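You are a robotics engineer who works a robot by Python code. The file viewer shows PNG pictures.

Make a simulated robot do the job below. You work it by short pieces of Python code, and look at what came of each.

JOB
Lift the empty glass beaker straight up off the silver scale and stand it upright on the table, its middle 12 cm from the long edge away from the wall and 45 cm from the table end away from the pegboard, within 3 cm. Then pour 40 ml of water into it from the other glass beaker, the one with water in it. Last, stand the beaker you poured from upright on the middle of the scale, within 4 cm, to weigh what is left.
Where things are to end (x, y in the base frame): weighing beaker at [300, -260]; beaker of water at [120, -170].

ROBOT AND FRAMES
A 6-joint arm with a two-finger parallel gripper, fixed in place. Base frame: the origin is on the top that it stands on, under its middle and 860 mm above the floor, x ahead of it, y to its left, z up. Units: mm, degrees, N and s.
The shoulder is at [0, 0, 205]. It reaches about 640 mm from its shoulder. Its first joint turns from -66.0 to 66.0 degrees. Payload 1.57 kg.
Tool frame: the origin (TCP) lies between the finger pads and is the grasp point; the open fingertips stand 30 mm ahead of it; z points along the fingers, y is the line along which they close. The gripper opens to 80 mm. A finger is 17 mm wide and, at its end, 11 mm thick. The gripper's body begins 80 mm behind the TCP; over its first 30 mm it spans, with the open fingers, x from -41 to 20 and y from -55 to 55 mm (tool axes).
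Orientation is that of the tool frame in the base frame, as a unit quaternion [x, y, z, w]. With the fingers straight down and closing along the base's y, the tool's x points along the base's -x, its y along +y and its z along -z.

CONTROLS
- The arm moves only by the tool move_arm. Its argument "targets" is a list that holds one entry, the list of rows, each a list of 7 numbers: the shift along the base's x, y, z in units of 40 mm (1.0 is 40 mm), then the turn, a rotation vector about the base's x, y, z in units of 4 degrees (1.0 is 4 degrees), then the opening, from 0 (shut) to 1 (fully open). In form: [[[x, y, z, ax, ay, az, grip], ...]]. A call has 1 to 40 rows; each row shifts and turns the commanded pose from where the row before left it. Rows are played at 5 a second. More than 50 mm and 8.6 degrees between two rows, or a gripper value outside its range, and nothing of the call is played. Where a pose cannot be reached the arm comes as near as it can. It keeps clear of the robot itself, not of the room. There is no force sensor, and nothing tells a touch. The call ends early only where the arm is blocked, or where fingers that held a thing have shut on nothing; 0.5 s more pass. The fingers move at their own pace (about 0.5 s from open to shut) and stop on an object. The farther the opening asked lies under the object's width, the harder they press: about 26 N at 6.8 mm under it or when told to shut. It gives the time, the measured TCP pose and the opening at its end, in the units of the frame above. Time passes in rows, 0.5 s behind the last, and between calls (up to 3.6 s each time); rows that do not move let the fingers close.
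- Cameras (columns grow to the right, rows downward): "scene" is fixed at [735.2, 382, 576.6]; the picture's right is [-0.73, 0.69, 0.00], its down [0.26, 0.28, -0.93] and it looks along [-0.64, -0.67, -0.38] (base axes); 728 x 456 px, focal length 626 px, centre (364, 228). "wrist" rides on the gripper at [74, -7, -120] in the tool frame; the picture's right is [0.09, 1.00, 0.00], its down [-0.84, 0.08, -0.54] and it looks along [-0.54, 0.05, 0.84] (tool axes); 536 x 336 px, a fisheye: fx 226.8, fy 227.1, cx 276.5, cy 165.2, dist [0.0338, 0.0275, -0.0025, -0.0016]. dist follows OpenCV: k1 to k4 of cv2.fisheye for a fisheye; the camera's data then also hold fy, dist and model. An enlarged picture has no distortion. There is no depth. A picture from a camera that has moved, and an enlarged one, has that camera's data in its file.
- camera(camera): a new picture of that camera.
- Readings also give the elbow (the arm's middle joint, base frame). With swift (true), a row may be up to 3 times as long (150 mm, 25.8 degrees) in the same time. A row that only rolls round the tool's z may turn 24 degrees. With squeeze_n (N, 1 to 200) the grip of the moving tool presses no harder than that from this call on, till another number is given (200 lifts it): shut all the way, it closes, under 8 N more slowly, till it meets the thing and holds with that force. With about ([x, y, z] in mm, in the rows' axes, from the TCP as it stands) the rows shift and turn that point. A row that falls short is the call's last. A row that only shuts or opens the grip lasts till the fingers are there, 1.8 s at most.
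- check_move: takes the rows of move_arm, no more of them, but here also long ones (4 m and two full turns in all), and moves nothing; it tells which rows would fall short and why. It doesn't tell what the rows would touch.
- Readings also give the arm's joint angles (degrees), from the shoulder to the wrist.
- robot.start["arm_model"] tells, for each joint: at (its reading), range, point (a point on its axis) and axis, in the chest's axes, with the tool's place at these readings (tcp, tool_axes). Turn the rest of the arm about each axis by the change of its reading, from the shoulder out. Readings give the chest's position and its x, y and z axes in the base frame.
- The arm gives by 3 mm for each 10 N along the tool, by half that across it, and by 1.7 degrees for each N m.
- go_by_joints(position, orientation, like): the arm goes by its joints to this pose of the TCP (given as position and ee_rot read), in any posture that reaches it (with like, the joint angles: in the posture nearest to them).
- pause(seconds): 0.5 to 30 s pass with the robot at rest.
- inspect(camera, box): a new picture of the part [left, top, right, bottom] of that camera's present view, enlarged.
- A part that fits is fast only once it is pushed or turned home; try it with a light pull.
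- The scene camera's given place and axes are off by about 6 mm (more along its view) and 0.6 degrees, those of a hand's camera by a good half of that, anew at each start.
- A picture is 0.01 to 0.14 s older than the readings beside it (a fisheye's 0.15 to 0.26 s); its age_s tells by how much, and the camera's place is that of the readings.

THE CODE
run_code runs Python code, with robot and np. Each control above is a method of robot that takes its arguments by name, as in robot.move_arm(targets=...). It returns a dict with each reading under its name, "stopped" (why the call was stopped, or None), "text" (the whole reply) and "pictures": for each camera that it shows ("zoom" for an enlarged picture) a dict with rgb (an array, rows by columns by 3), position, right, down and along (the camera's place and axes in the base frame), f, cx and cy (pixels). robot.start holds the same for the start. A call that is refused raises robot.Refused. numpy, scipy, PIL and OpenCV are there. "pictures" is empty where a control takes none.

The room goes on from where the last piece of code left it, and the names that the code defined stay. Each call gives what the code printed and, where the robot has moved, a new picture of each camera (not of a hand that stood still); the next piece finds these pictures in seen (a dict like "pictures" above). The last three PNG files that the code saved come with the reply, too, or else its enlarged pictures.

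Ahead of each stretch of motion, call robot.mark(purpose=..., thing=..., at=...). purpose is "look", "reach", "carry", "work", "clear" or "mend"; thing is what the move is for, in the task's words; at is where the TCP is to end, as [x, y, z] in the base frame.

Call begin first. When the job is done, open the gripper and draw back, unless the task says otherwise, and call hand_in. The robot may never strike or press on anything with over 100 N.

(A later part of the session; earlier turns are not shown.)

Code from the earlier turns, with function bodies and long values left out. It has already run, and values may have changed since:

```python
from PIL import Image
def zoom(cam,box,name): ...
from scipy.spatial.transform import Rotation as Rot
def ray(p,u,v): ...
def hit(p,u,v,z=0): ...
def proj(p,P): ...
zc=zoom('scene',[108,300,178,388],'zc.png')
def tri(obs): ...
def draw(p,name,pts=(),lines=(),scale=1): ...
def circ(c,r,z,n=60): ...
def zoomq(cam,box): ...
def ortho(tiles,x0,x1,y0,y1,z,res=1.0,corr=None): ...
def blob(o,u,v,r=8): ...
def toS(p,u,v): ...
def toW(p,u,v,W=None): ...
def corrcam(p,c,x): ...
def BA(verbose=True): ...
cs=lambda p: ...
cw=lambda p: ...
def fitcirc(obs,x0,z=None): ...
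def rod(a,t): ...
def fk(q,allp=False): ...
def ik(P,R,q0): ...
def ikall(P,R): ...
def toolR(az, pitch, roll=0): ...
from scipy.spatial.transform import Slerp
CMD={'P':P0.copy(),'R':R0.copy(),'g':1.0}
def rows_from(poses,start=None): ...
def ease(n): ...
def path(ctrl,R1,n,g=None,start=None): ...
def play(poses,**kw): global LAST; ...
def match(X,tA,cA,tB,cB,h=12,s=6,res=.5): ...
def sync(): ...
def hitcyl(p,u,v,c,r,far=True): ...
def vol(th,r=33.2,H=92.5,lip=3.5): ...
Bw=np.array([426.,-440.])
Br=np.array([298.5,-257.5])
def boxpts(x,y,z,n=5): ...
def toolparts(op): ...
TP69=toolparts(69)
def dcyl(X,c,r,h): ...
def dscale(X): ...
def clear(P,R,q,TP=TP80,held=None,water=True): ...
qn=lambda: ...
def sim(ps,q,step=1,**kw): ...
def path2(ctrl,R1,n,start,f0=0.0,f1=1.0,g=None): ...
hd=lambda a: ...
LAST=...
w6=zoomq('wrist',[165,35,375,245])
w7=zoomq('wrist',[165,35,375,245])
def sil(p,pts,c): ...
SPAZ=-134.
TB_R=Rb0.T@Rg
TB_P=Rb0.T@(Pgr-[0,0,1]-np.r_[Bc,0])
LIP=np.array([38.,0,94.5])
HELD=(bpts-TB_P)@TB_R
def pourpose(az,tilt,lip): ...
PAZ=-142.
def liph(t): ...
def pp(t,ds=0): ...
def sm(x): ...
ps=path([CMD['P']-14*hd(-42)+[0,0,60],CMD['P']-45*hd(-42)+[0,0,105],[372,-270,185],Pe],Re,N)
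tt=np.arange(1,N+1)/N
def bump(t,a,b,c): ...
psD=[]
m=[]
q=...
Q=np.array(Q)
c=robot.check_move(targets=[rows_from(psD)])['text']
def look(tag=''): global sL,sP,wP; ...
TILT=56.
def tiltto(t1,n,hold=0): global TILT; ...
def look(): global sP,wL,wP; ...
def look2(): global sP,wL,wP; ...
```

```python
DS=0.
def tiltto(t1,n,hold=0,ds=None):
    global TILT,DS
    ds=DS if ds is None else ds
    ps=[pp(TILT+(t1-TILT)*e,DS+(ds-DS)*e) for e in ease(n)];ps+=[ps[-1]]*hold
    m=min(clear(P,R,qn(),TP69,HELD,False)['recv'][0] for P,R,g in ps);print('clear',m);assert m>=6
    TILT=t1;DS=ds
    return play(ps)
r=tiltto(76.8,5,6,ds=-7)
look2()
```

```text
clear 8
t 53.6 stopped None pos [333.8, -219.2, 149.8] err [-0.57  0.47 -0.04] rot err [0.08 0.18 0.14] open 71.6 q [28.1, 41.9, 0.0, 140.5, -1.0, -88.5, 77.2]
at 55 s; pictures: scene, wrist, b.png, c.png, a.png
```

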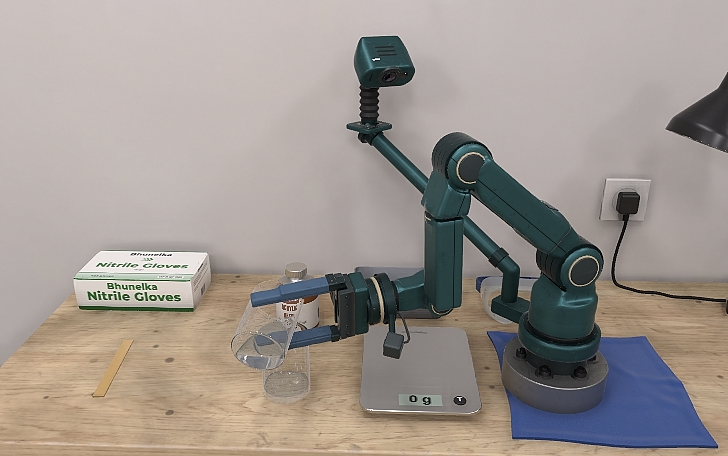

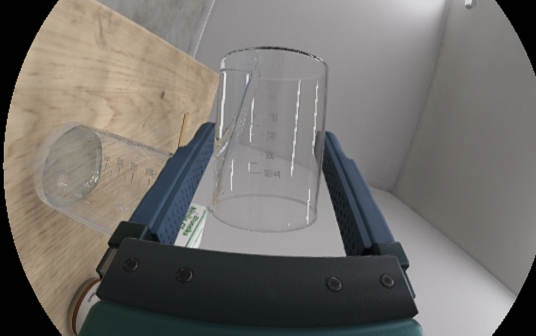

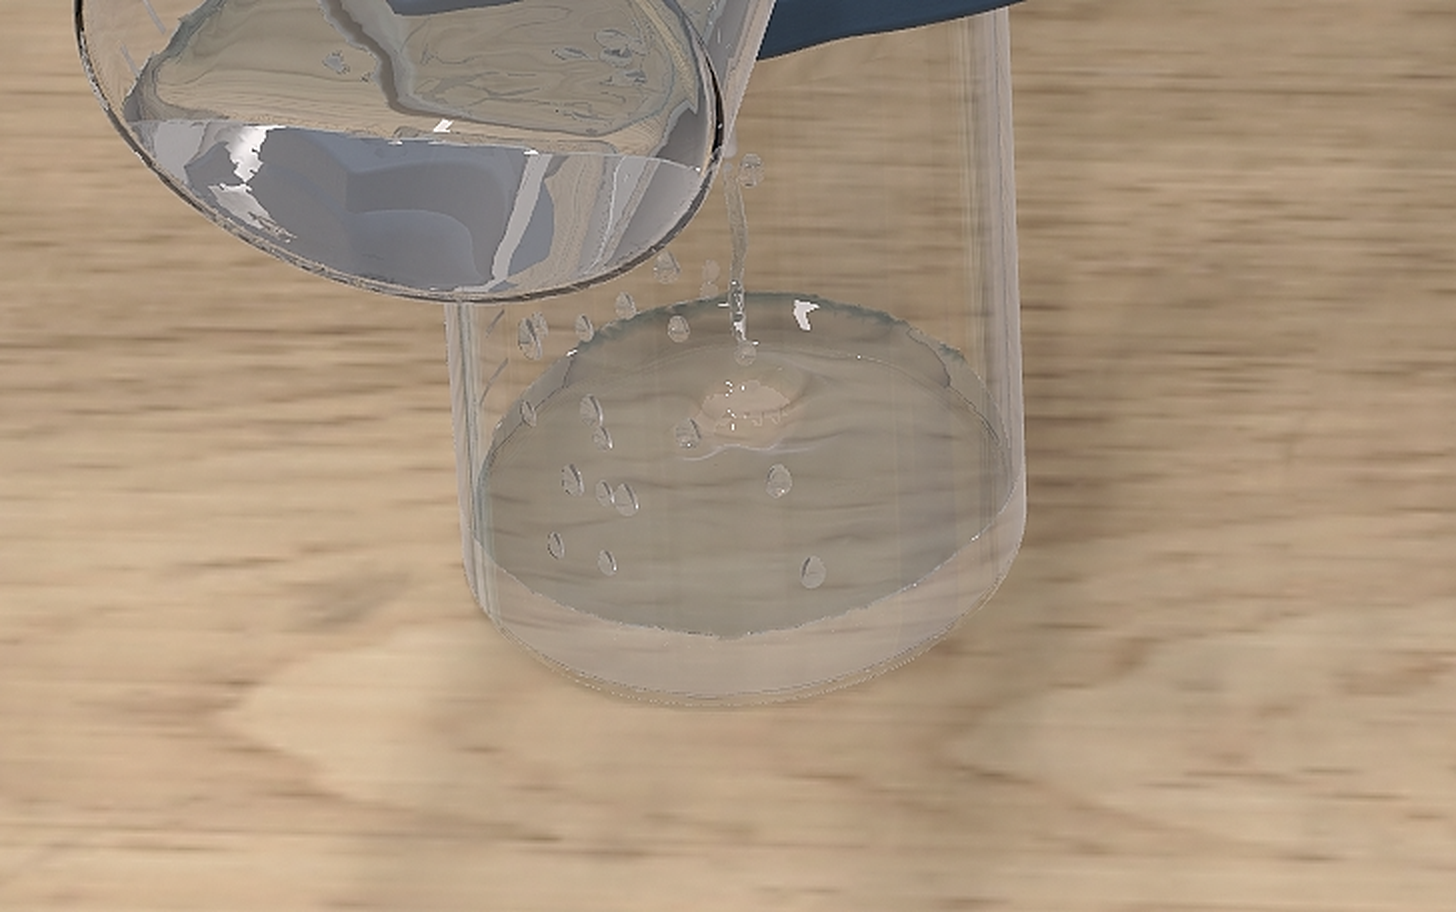

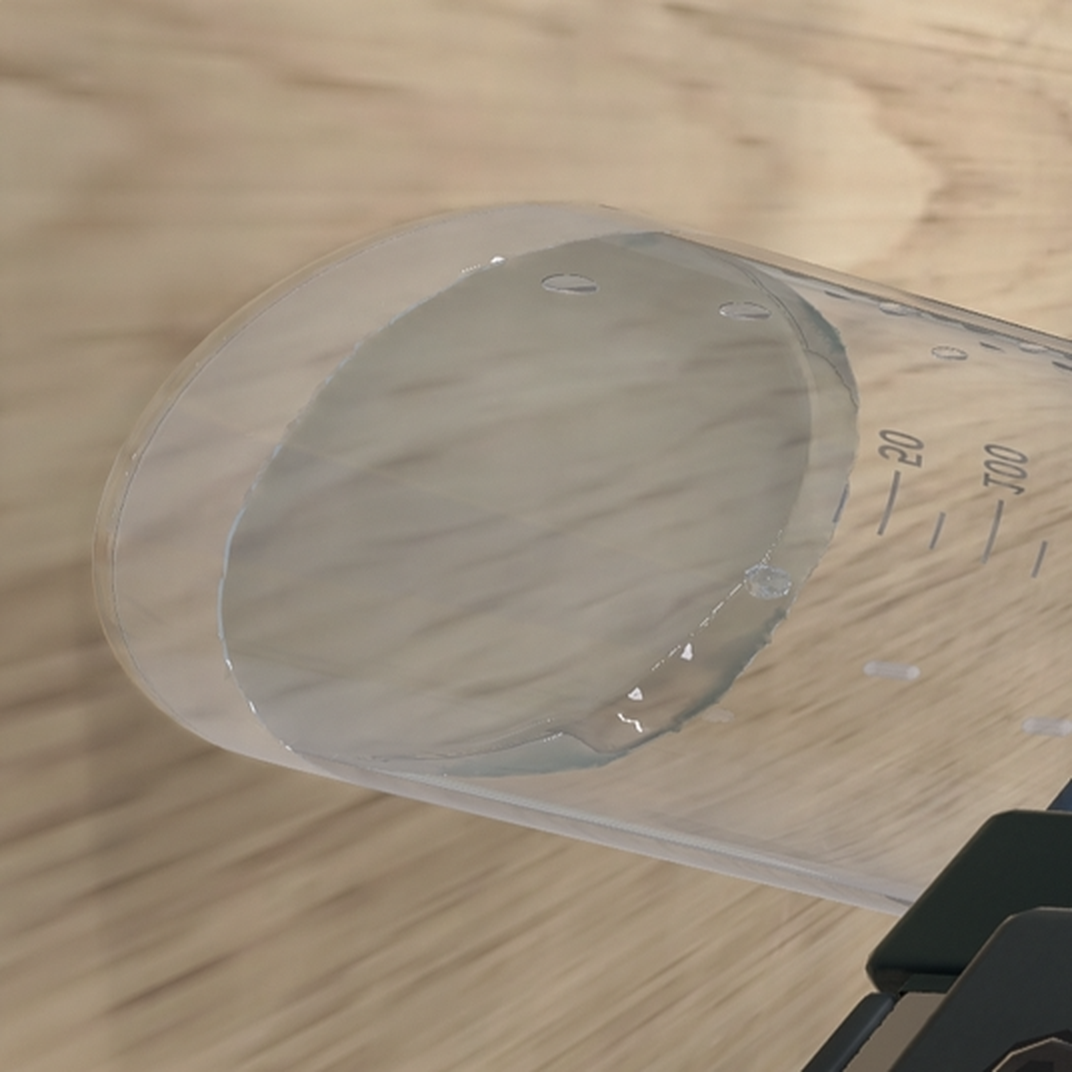

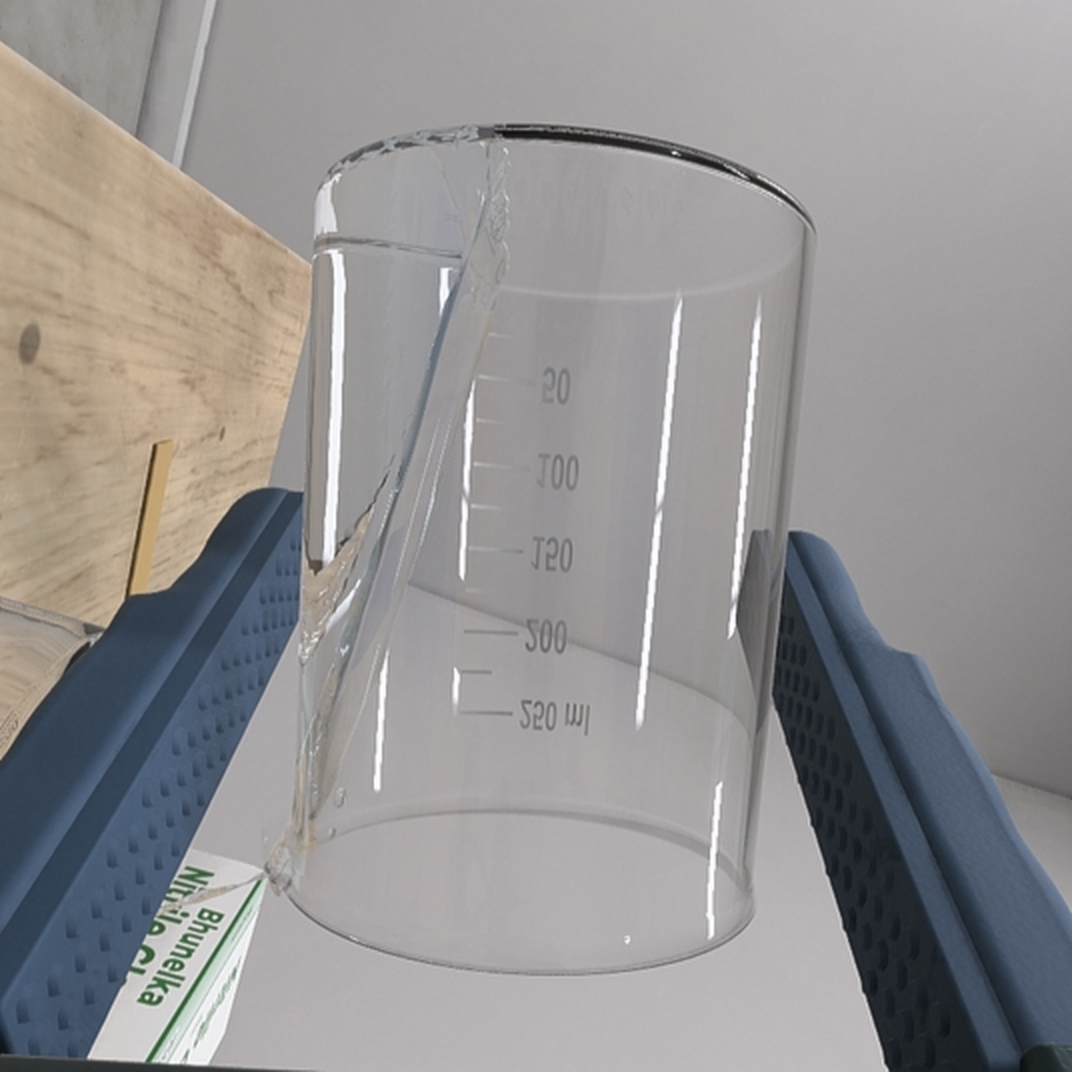

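```python
sP=zoomq('scene',[225,345,346,421])
u,v=proj(cw(seen['wrist']),np.r_[Br,15])[0]
wL=zoomq('wrist',[max(0,u-50),v-50,u+50,v+50]);draw(wL,'c.png',scale=2)
def lev(p,pts,c,r=33):return np.array([hitcyl(p,u,v,c,r,far=False)[2] for u,v in pts])
print('source at start',lev(cs(zc),[(345,364),(352,426),(352,431)],Bw))
print('recv',lev(cs(sP),[(715/2,y/2) for y in (707,695,657,635,625,615,605)],Br))
Z0=lev(cs(sP),[(715/2,695/2)],Br)[0]
def arc(ml):
    a=np.radians([20,35,75,90]);return np.stack([Br[0]+33*np.cos(a),Br[1]+33*np.sin(a),0*a+Z0+ml/3.4],1)
draw(sP,'b.png',proj(cs(sP),np.vstack([arc(m) for m in(0,30,40,50)])),scale=2)
```

```text
source at start [23.38  1.98  0.22]
recv [-0.73  1.01  6.53  9.7  11.15 12.59 14.02]
at 58 s; pictures: c.png, b.png
```

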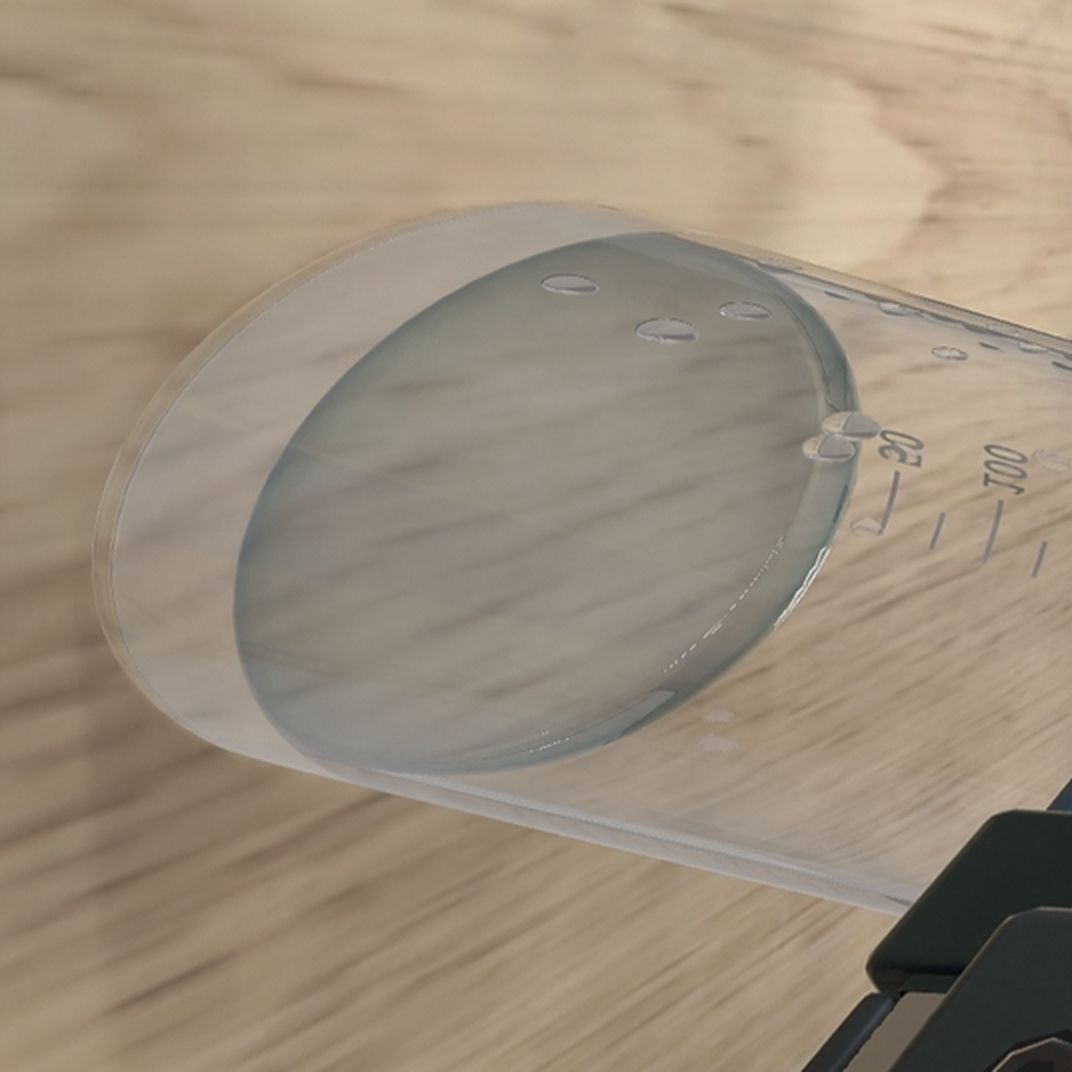

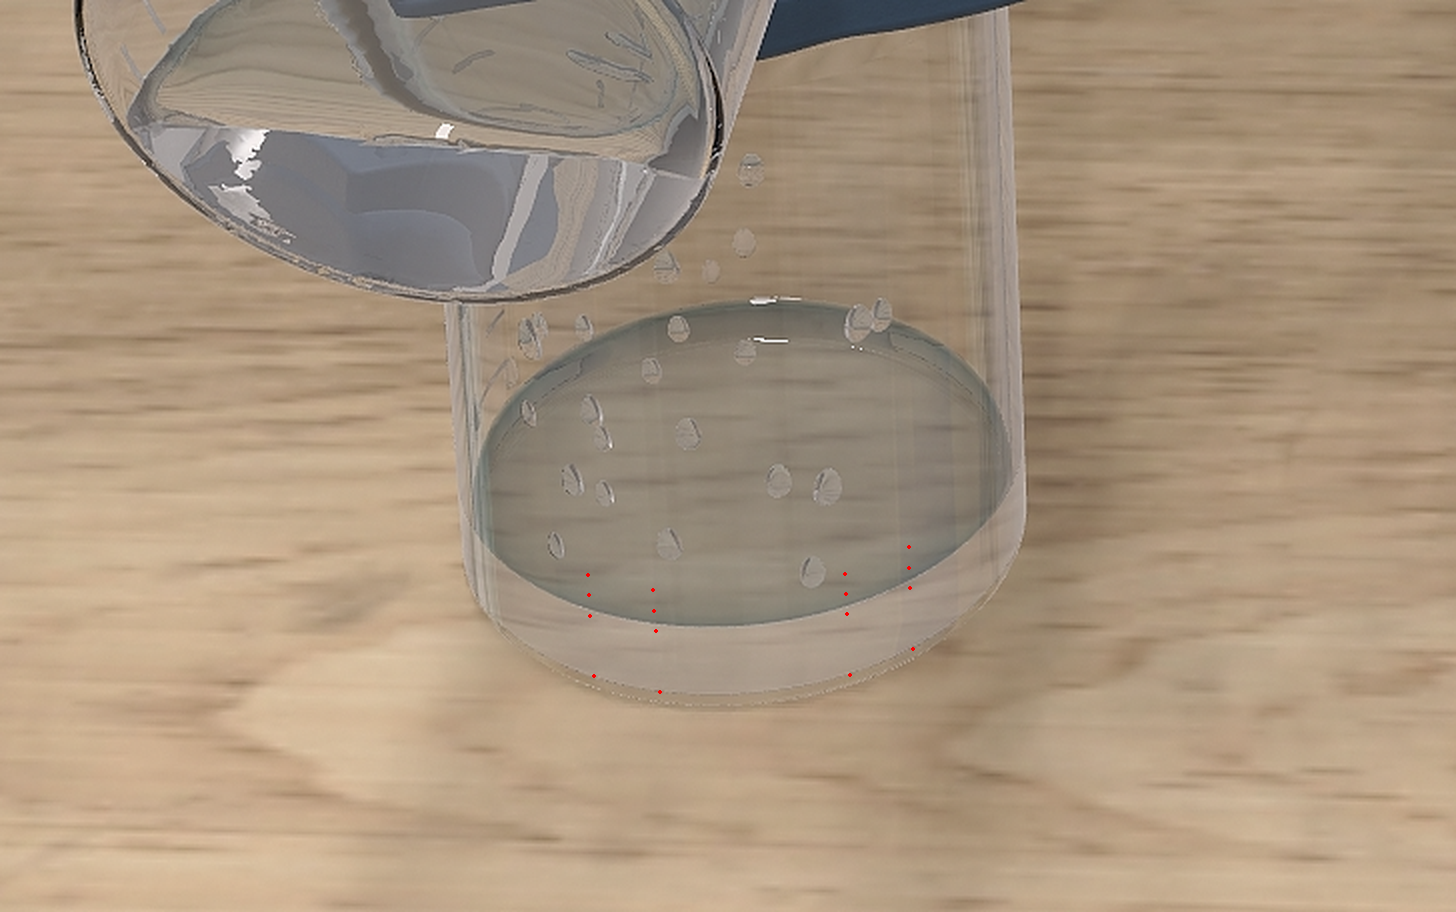

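```python
r=tiltto(78.6,3,14)
def look3():
    global sP,wL
    sP=zoomq('scene',[225,345,346,421]);draw(sP,'b.png',proj(cs(sP),np.vstack([arc(m) for m in(0,30,40,50)])),scale=2)
    wL=zoomq('wrist',[max(0,u-50),v-45,u+50,v+55]);draw(wL,'c.png',scale=2)
look3()
```

```text
clear 8
t 61.1 stopped None pos [333.2, -219.9, 150.1] err [-0.48  0.31 -0.32] rot err [-0.05  0.    0.18] open 71.6 q [28.5, 42.7, 0.0, 140.5, -1.5, -90.1, 78.7]
at 62 s; pictures: scene, wrist, b.png, c.png
```

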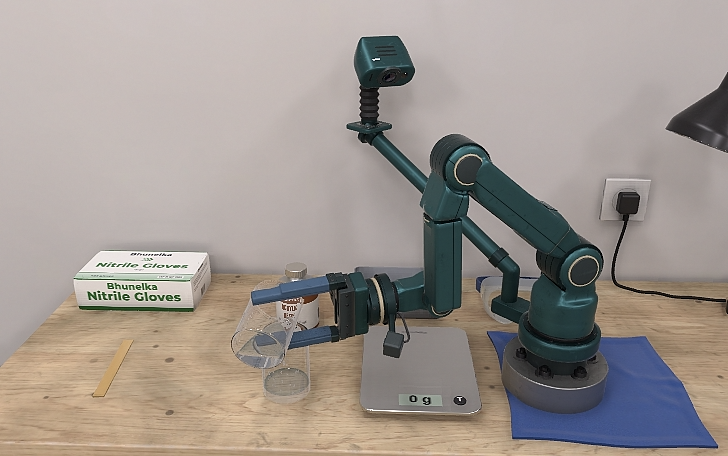

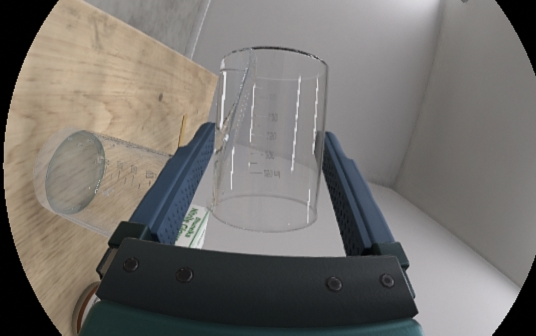

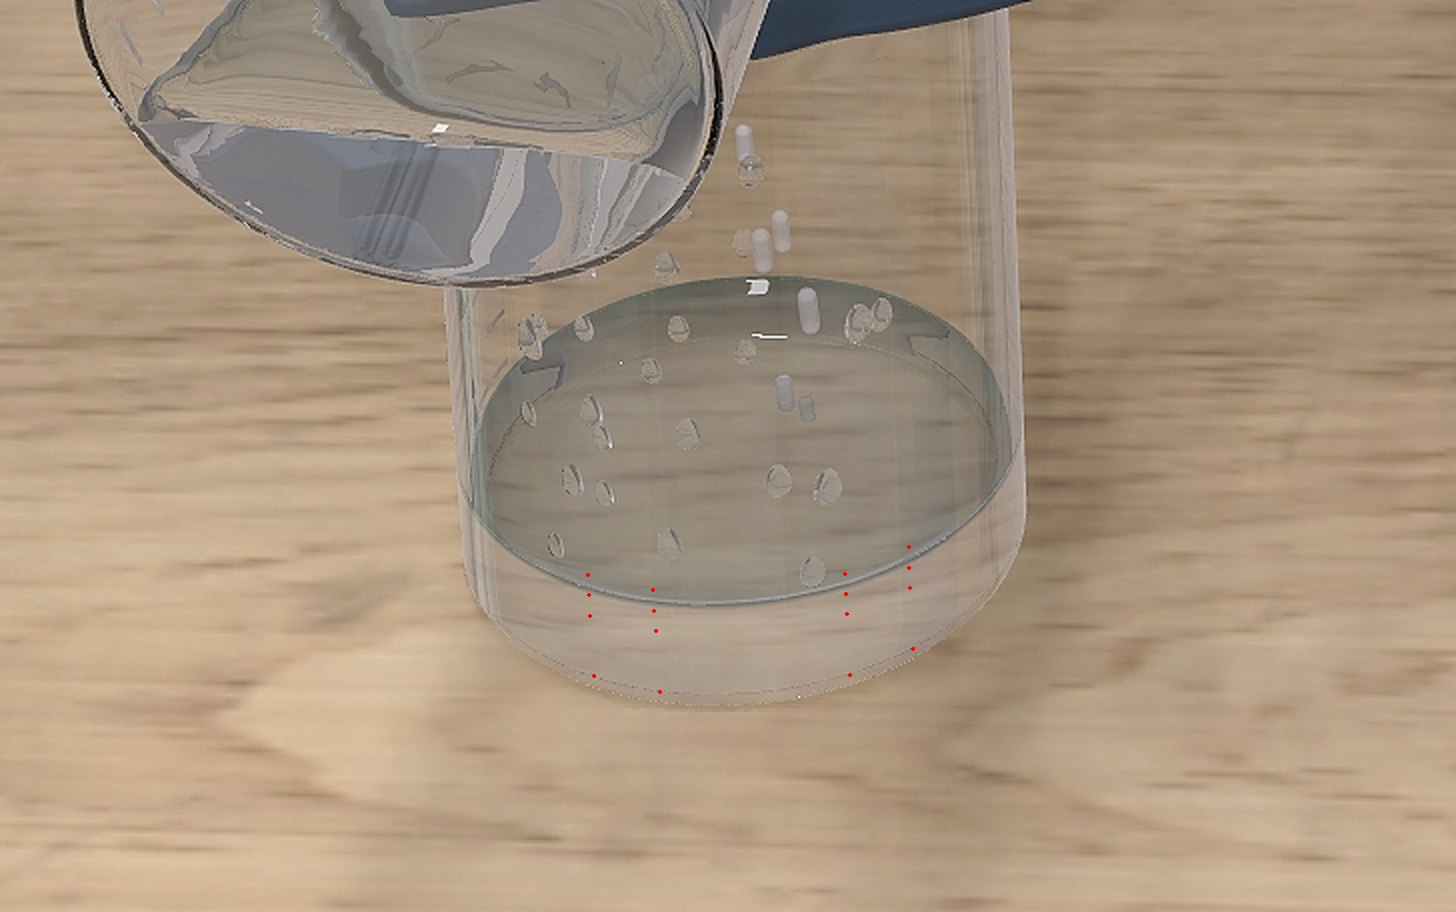

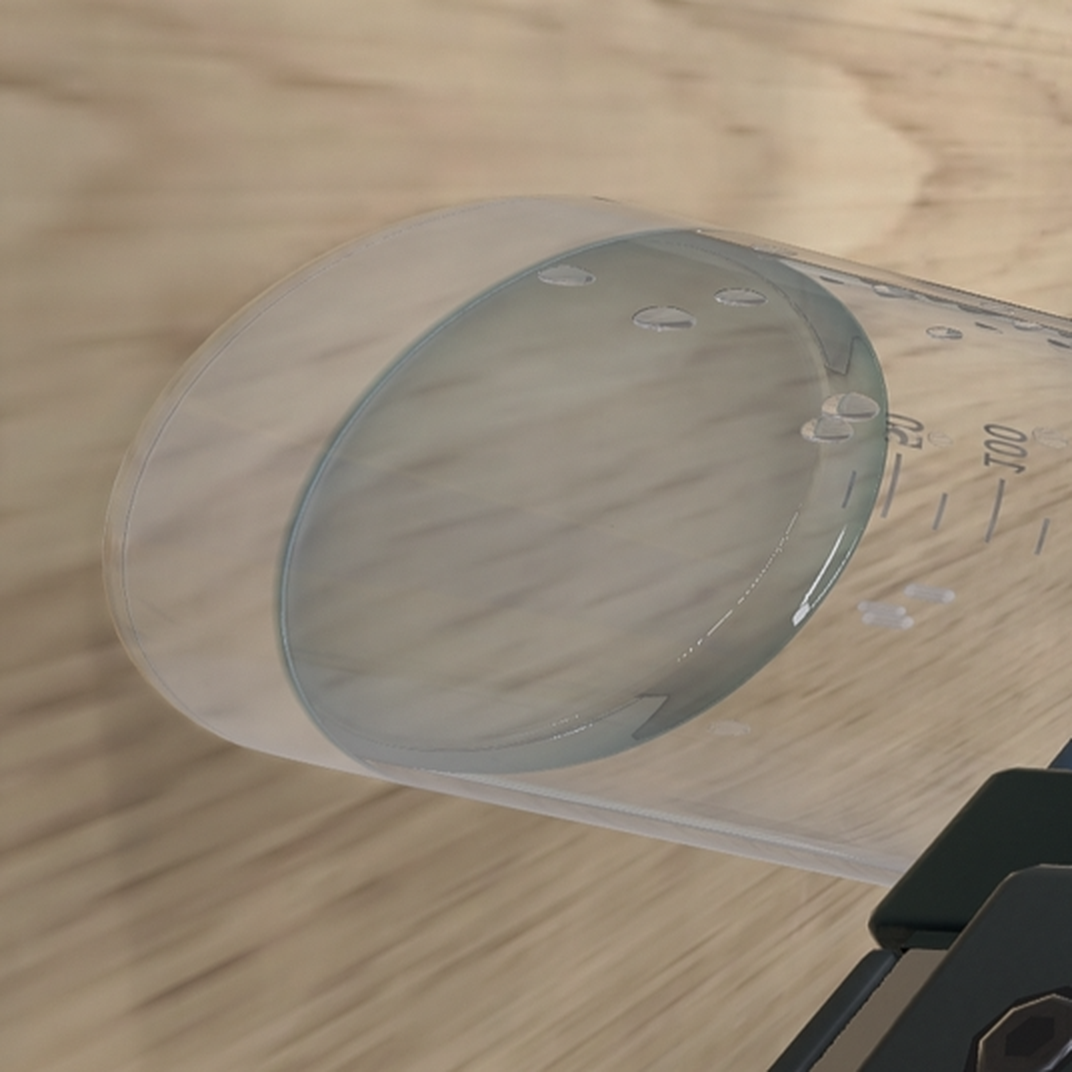

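```python
N=17;ps=[]
for e in ease(N):
    t_=78.6*(1-e);ds=-7+22*sm((55-t_)/55)
    P,R,g=pp(t_,ds);ps.append((P+[0,0,3*sm(e*4)*(1-sm((e-.6)/.4))],R,g))
q=qn();m=[];Q=[]
for P,R,g in ps:
    q,e=ik(P,R,q);Q.append(q);m.append(clear(P,R,q,TP69,HELD,False)['recv'][0])
print(m,np.array(Q)[:,3].round(),np.array(Q)[:,4].round());assert min(m)>=6
r=play(ps)
w8=zoomq('wrist',[185,40,355,200]);draw(w8,'a.png',scale=2)
sP=zoomq('scene',[225,345,346,421]);draw(sP,'b.png',proj(cs(sP),np.vstack([arc(m) for m in(0,30,40,50)])),scale=2)
```

```text
[8, 8, 8, 9, 9, 9, 10, 12, 13, 15, 18, 14, 10, 5, 6, 9, 10] [-1. -0.  0.  2.  4.  7. 10. 15. 22. 30. 38. 47. 54. 60. 63. 66. 66.] [-90. -88. -85. -81. -76. -70. -64. -58. -52. -47. -42. -39. -38. -38. -38. -38. -38.]
Traceback (most recent call last):
  File "code35", line 9, in <module>
    print(m,np.array(Q)[:,3].round(),np.array(Q)[:,4].round());assert min(m)>=6
                                                                      ^^^^^^^^^
AssertionError
at 62 s; pictures: none, as the robot has not moved
```

```python
N=18;ps=[]
for e in ease(N):
    t_=78.6*(1-e);ds=-7+24*sm((55-t_)/55)
    P,R,g=pp(t_,ds);P=P.copy();P[2]=max(P[2],CMD['P'][2]+(168-CMD['P'][2])*e**1.6);ps.append((P,R,g))
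q=qn();m=[]
for P,R,g in ps:
    q,e=ik(P,R,q);m.append(clear(P,R,q,TP69,HELD,False)['recv'][0])
print(m);assert min(m)>=6
r=play(ps)
w8=zoomq('wrist',[185,40,355,200]);draw(w8,'a.png',scale=2)
sP=zoomq('scene',[225,345,346,421]);draw(sP,'b.png',proj(cs(sP),np.vstack([arc(m) for m in(0,30,40,50)])),scale=2)
```

```text
[8, 8, 9, 10, 10, 11, 14, 17, 20, 23, 24, 21, 17, 13, 12, 14, 15, 16]
t 66.0 stopped None pos [346.7, -208.8, 167.8] err [-0.23  1.06 -0.2 ] rot err [-0.07 -0.1   0.05] open 71.6 q [11.5, 21.9, 0.0, 114.1, 68.9, -37.2, -45.6]
at 66 s; pictures: scene, wrist, a.png, b.png
```

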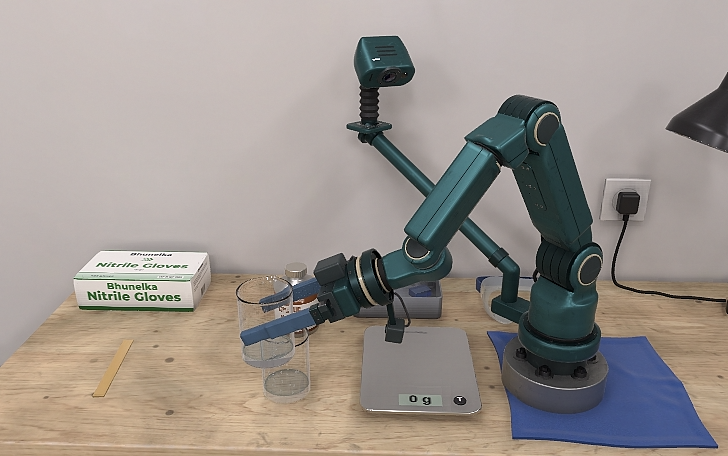

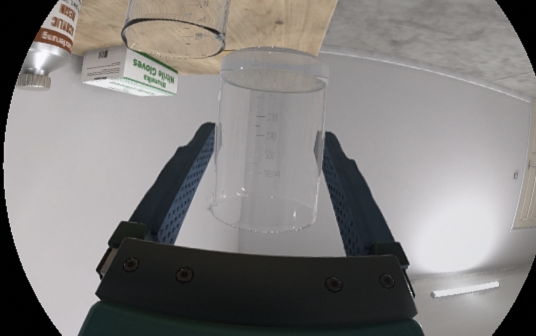

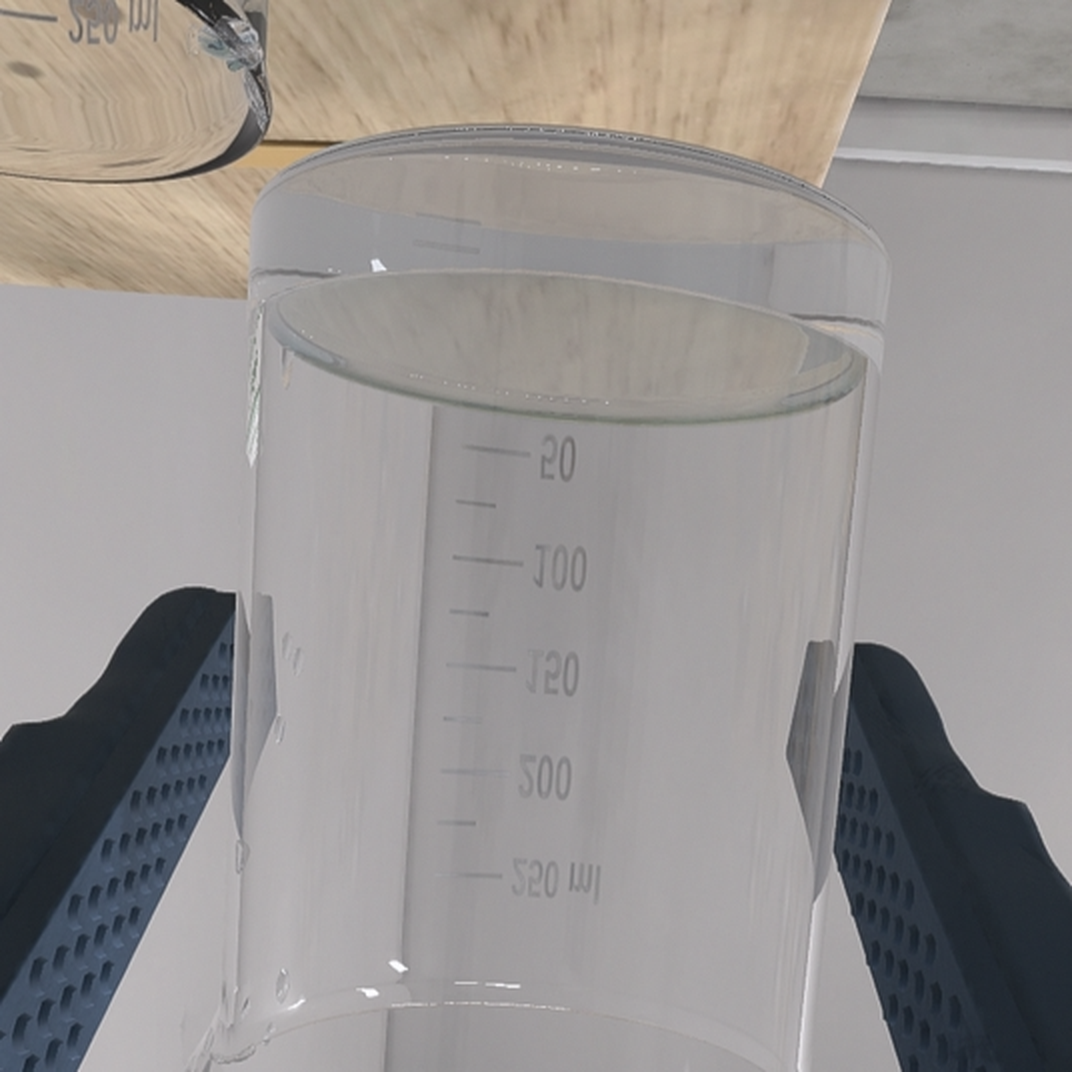

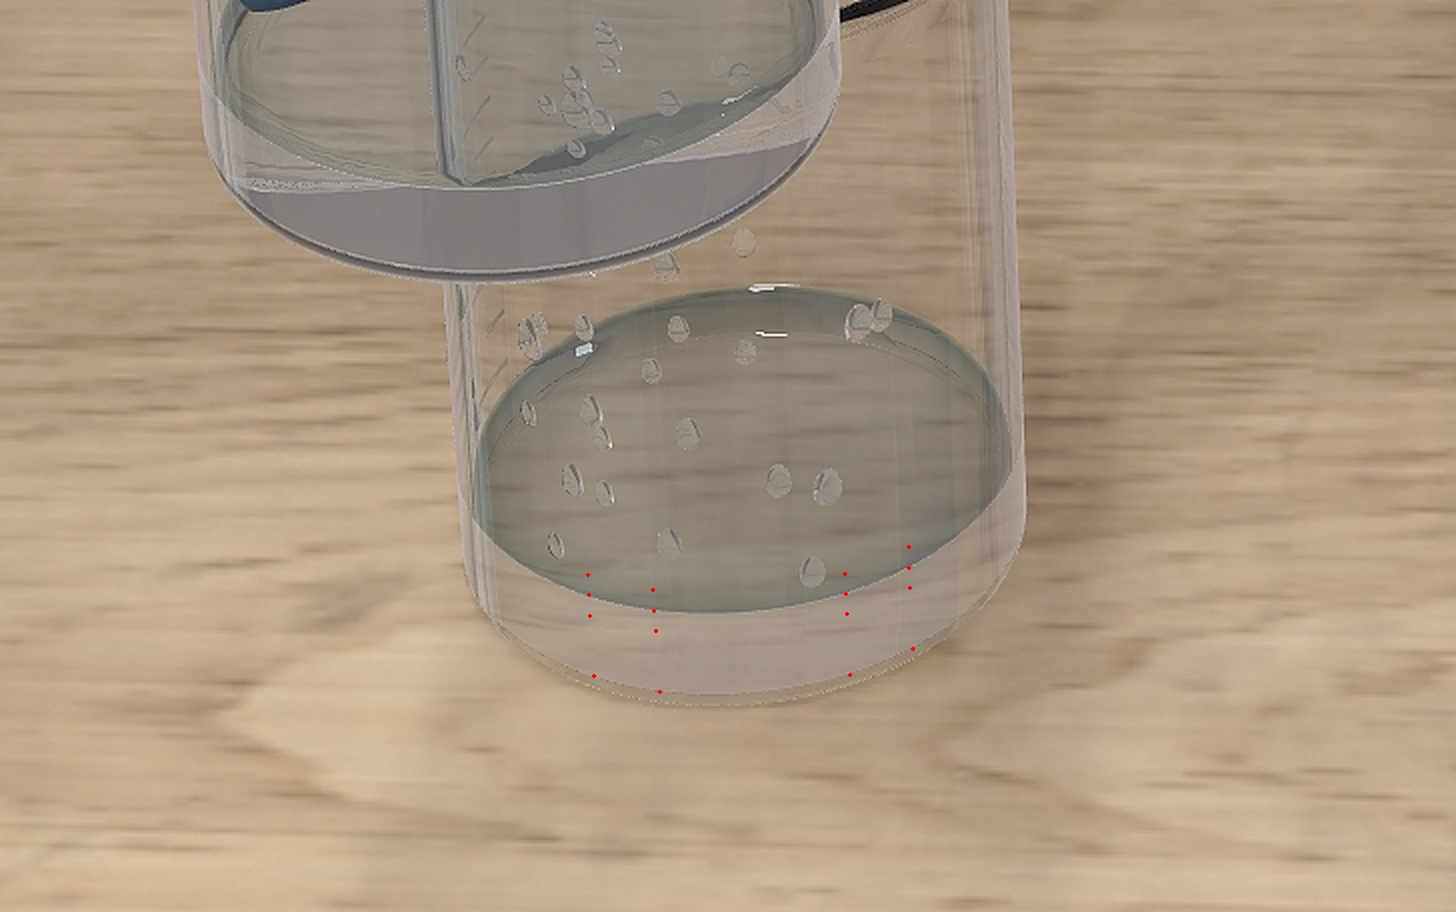

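```python
w9=zoomq('wrist',[165,35,375,245])
def prof(p,x0,x1,y0,y1):return np.asarray(p['rgb'])[y0:y1,x0:x1].astype(np.uint8)
im=np.hstack([prof(w7,215,325,50,250),prof(w9,215,325,50,250)])
Image.fromarray(im).resize((220*5,200*5),Image.LANCZOS).save('a.png')
s=zoomq('scene',[170,330,370,455]);draw(s,'b.png',scale=2)
w=zoomq('wrist',[115,0,245,80]);draw(w,'c.png',scale=2)
```

```text
at 66 s; pictures: a.png, b.png, c.png
```

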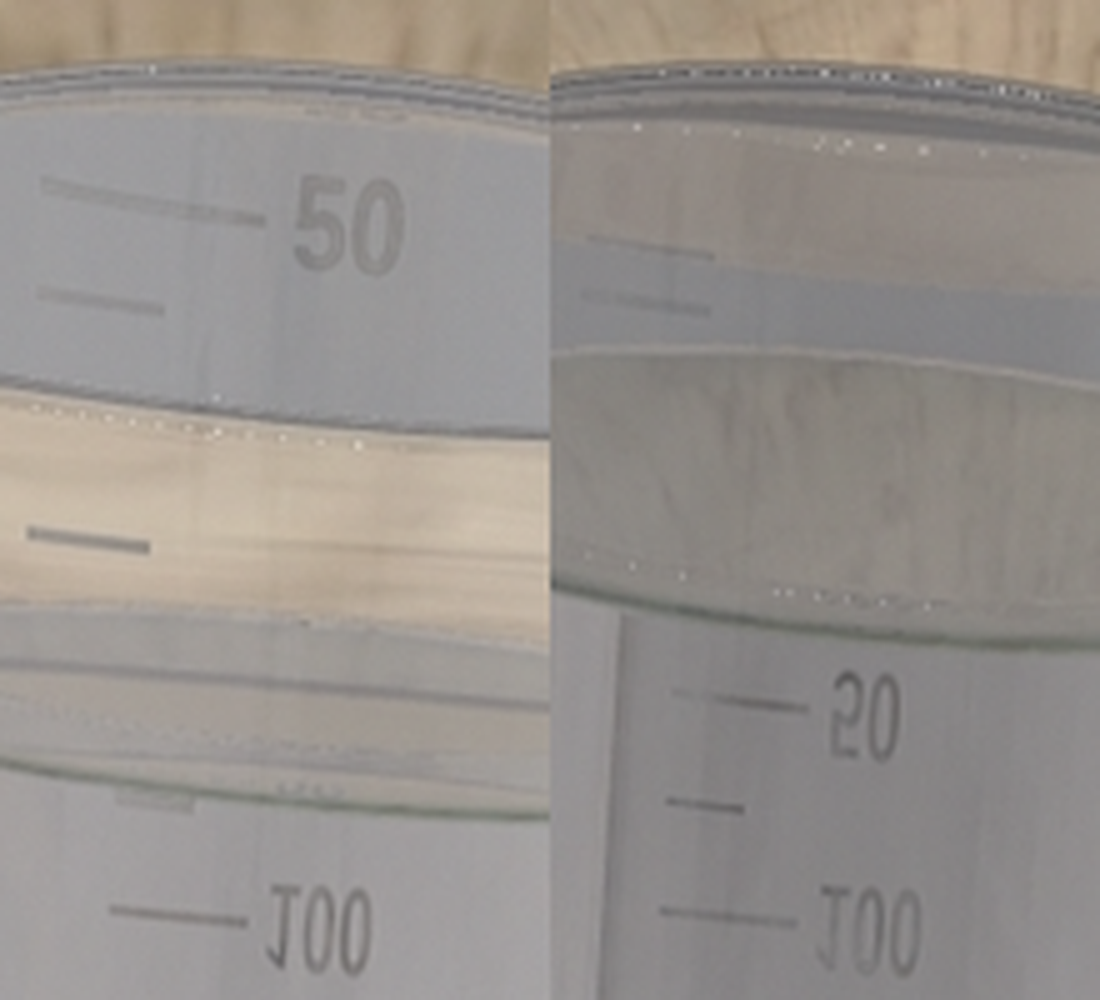

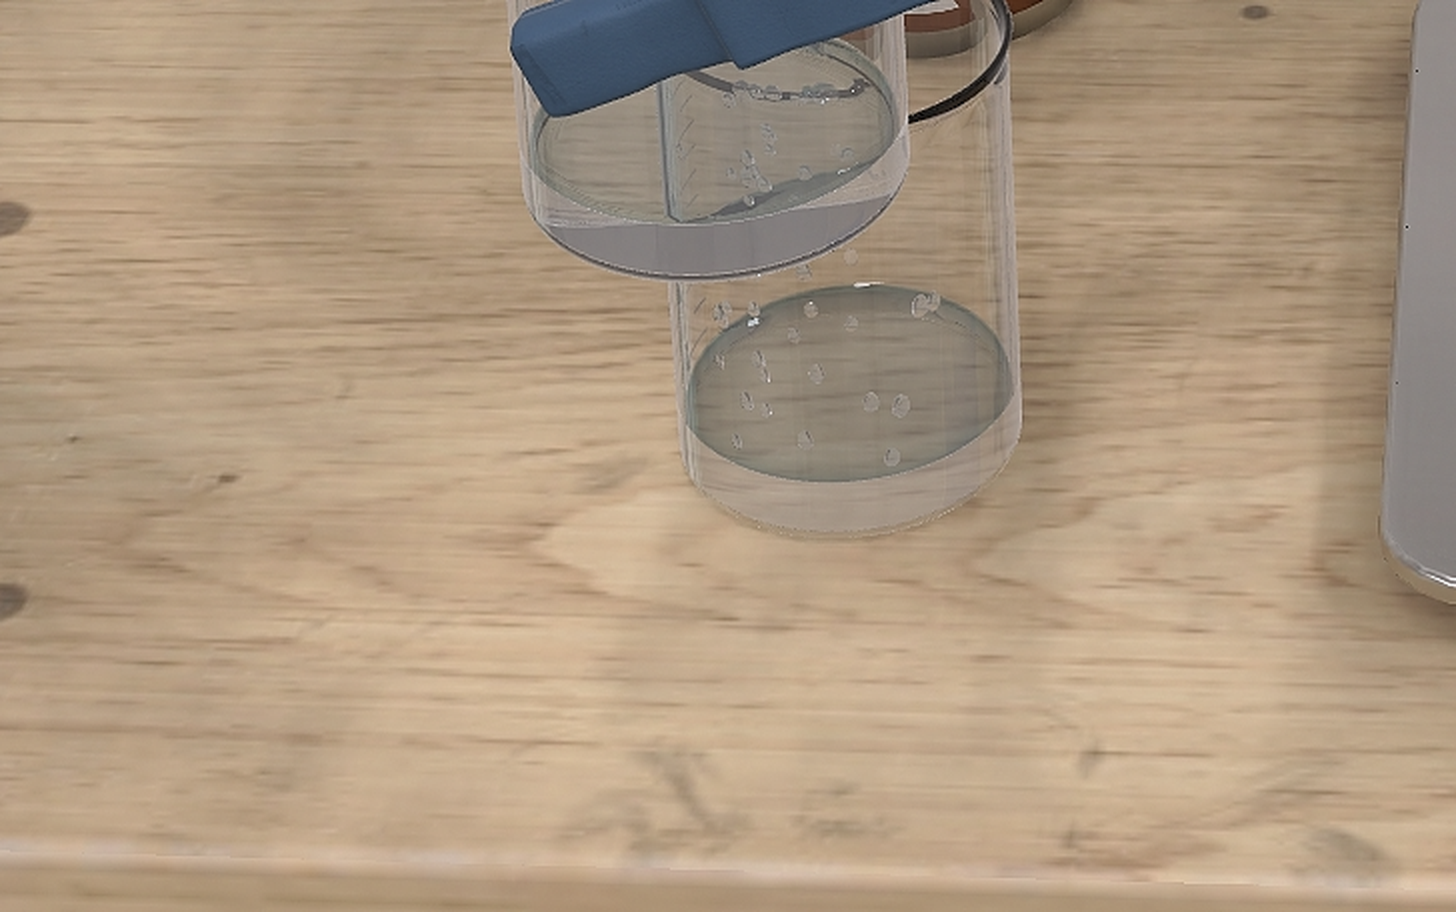

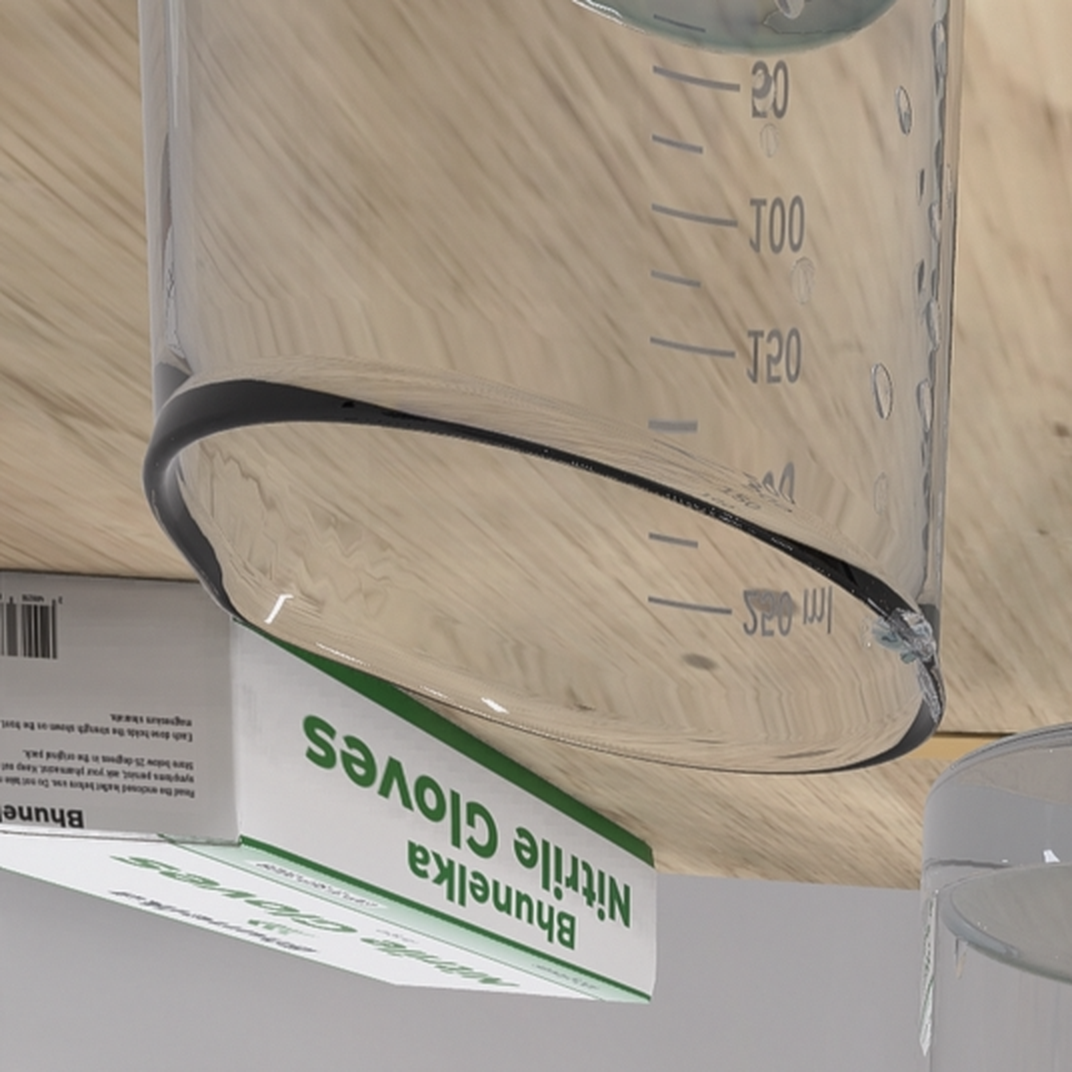

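```python
t=cw(w6);c_=Bw+1.0*hd(48)[:2]+2.5*hd(-42)[:2]
for nm,far,y0,y1 in (('far',True,791,617),('near',False,607,348)):
    z=[hitcyl(t,215+155/5,50+y/5,c_,33,far)[2] for y in (y0,y1)];print(nm,np.round(z,2),(z[0]-z[1])*3.4)
print('marks',[hitcyl(t,215+155/5,50+y/5,c_,35,True)[2].round(2) for y in (697,806,915)])
def place(azt,xyz):
    Rb=Rot.from_euler('z',SPAZ+(azt+42),degrees=True).as_matrix()
    return np.array(xyz,float)+Rb@TB_P,Rb@TB_R
Pf,Rf=place(-116,[120,-166,17.3+1]);print(Pf)
N=26
ps=path([[270,-170,180],Pf+[15,3,68],Pf+[0,0,30],Pf+[0,0,0.5]],Rf,N)
sl=Slerp([0,1],Rot.from_matrix([CMD['R'],Rf]))
psF=[(p[0],sl(float(1-(1-min(1,(CMD['P'][0]-p[0][0])/(CMD['P'][0]-Pf[0])))**1.15)).as_matrix(),0.0) for p in ps]
qF=sim(psF,qn(),TP=TP69,held=HELD,water=False)
print(np.linalg.norm(np.array(rows_from(psF))[:,3:6],axis=1).max()*4)
print(robot.check_move(targets=[rows_from(psF)])['text'])
```

```text
far [24.7  12.95] 39.967887899365834
near [24.36 13.29] 37.62568289428585
marks [np.float64(17.99), np.float64(25.49), np.float64(33.09)]
[ 122.3  -158.47   75.6 ]
[ 346. -209.  168.] [ 12.  22. 114.  69. -37. -46.] 0.0 recv:16held table:111held bottle:159finger scale:112cam
[ 343. -208.  169.] [ 11.  21. 114.  71. -38. -47.] 0.0 recv:16held table:111held bottle:158finger scale:113cam
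[ 339. -206.  169.] [ 10.  21. 115.  74. -40. -48.] 0.0 recv:17held table:112held bottle:156finger scale:114cam
[ 332. -203.  170.] [  9.  20. 115.  77. -42. -49.] 0.0 recv:18held table:113held bottle:153finger scale:115cam
[ 324. -199.  171.] [  7.  20. 116.  81. -45. -50.] 0.0 recv:19held table:114held bottle:150finger scale:113held
[ 315. -194.  172.] [  6.  19. 116.  85. -48. -51.] 0.0 recv:19held table:114held bottle:148finger scale:108held
[ 303. -190.  172.] [  4.  19. 116.  89. -52. -51.] 0.0 recv:20held table:115held bottle:146finger scale:104held
[ 291. -185.  173.] [  2.  19. 116.  93. -57. -51.] 0.0 recv:20held table:115held bottle:145finger scale:100held
[ 277. -179.  173.] [ -0.  19. 116.  97. -61. -50.] 0.0 recv:20held table:115held bottle:145finger scale:97held
[ 262. -175.  172.] [ -2.  19. 116. 101. -65. -49.] 0.0 recv:23held table:114held bottle:147finger scale:94held
[ 246. -170.  170.] [ -3.  20. 116. 105. -70. -48.] 0.0 recv:29held table:113held bottle:146held scale:93held
[ 229. -167.  168.] [ -4.  21. 116. 109. -73. -46.] 0.0 recv:39held table:110held bottle:145held scale:90held
[ 213. -164.  164.] [ -4.  21. 117. 112. -76. -43.] 0.0 recv:51held table:107held bottle:144held scale:87held
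[ 196. -162.  160.] [ -3.  22. 117. 115. -78. -41.] 0.0 recv:64held table:102held bottle:144held scale:82held
[ 180. -160.  155.] [ -3.  23. 118. 117. -79. -38.] 0.0 recv:77finger table:97held bottle:145held scale:77held
[ 164. -159.  149.] [ -2.  24. 119. 119. -80. -35.] 0.0 recv:87finger table:92held bottle:148held scale:72held
[ 150. -158.  142.] [ -1.  25. 121. 121. -80. -32.] 0.0 recv:98finger table:85held bottle:148finger scale:65held
[ 138. -157.  134.] [ -0.  27. 122. 122. -80. -29.] 0.0 recv:108finger table:77held bottle:147finger scale:57held
[ 129. -157.  124.] [  1.  29. 123. 122. -78. -25.] 0.0 recv:113finger table:66held bottle:147finger scale:46held
[ 126. -158.  112.] [  1.  32. 124. 122. -76. -22.] 0.0 recv:114finger table:55held bottle:146finger scale:35held
[ 124. -158.  101.] [  1.  35. 124. 121. -75. -19.] 0.0 recv:115finger table:44held bottle:146finger scale:24held
[ 123. -158.   93.] [  1.  38. 124. 121. -74. -17.] 0.0 recv:116finger table:35held bottle:146finger scale:15held
[ 122. -158.   85.] [  1.  40. 124. 120. -73. -16.] 0.0 recv:116finger table:28held bottle:146finger scale:8held
[ 122. -158.   80.] [  1.  41. 123. 120. -72. -15.] 0.0 recv:116finger table:23held bottle:146finger scale:3held
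[ 122. -158.   77.] [  1.  42. 123. 120. -72. -14.] 0.0 recv:116finger table:20held bottle:146finger scale:0held
[ 122. -158.   76.] [  1.  42. 123. 120. -72. -14.] 0.0 recv:116finger table:19held bottle:146finger scale:0held
5.028295217427737
every row is in reach
at 66 s; pictures: scene, wrist
```

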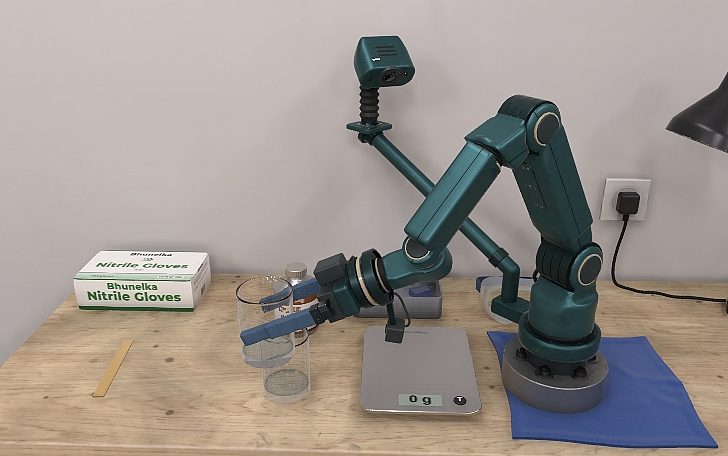

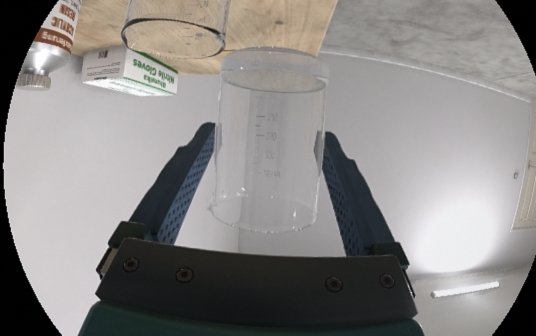

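```python
robot.mark(purpose='carry',thing='the beaker I poured from',at=[float(v) for v in Pf.round()])
r=play(psF)
s=zoomq('scene',[340,270,510,425]);draw(s,'a.png',scale=2)
w=zoomq('wrist',[185,10,365,130]);draw(w,'b.png',scale=2)
```

```text
t 71.8 stopped None pos [121.8, -158.5, 77.8] err [-0.5  -0.03  1.7 ] rot err [-0.29 -0.24  0.13] open 71.6 q [1.0, 42.1, 0.0, 123.7, 119.7, -71.7, -13.2]
at 72 s; pictures: scene, wrist, a.png, b.png
```

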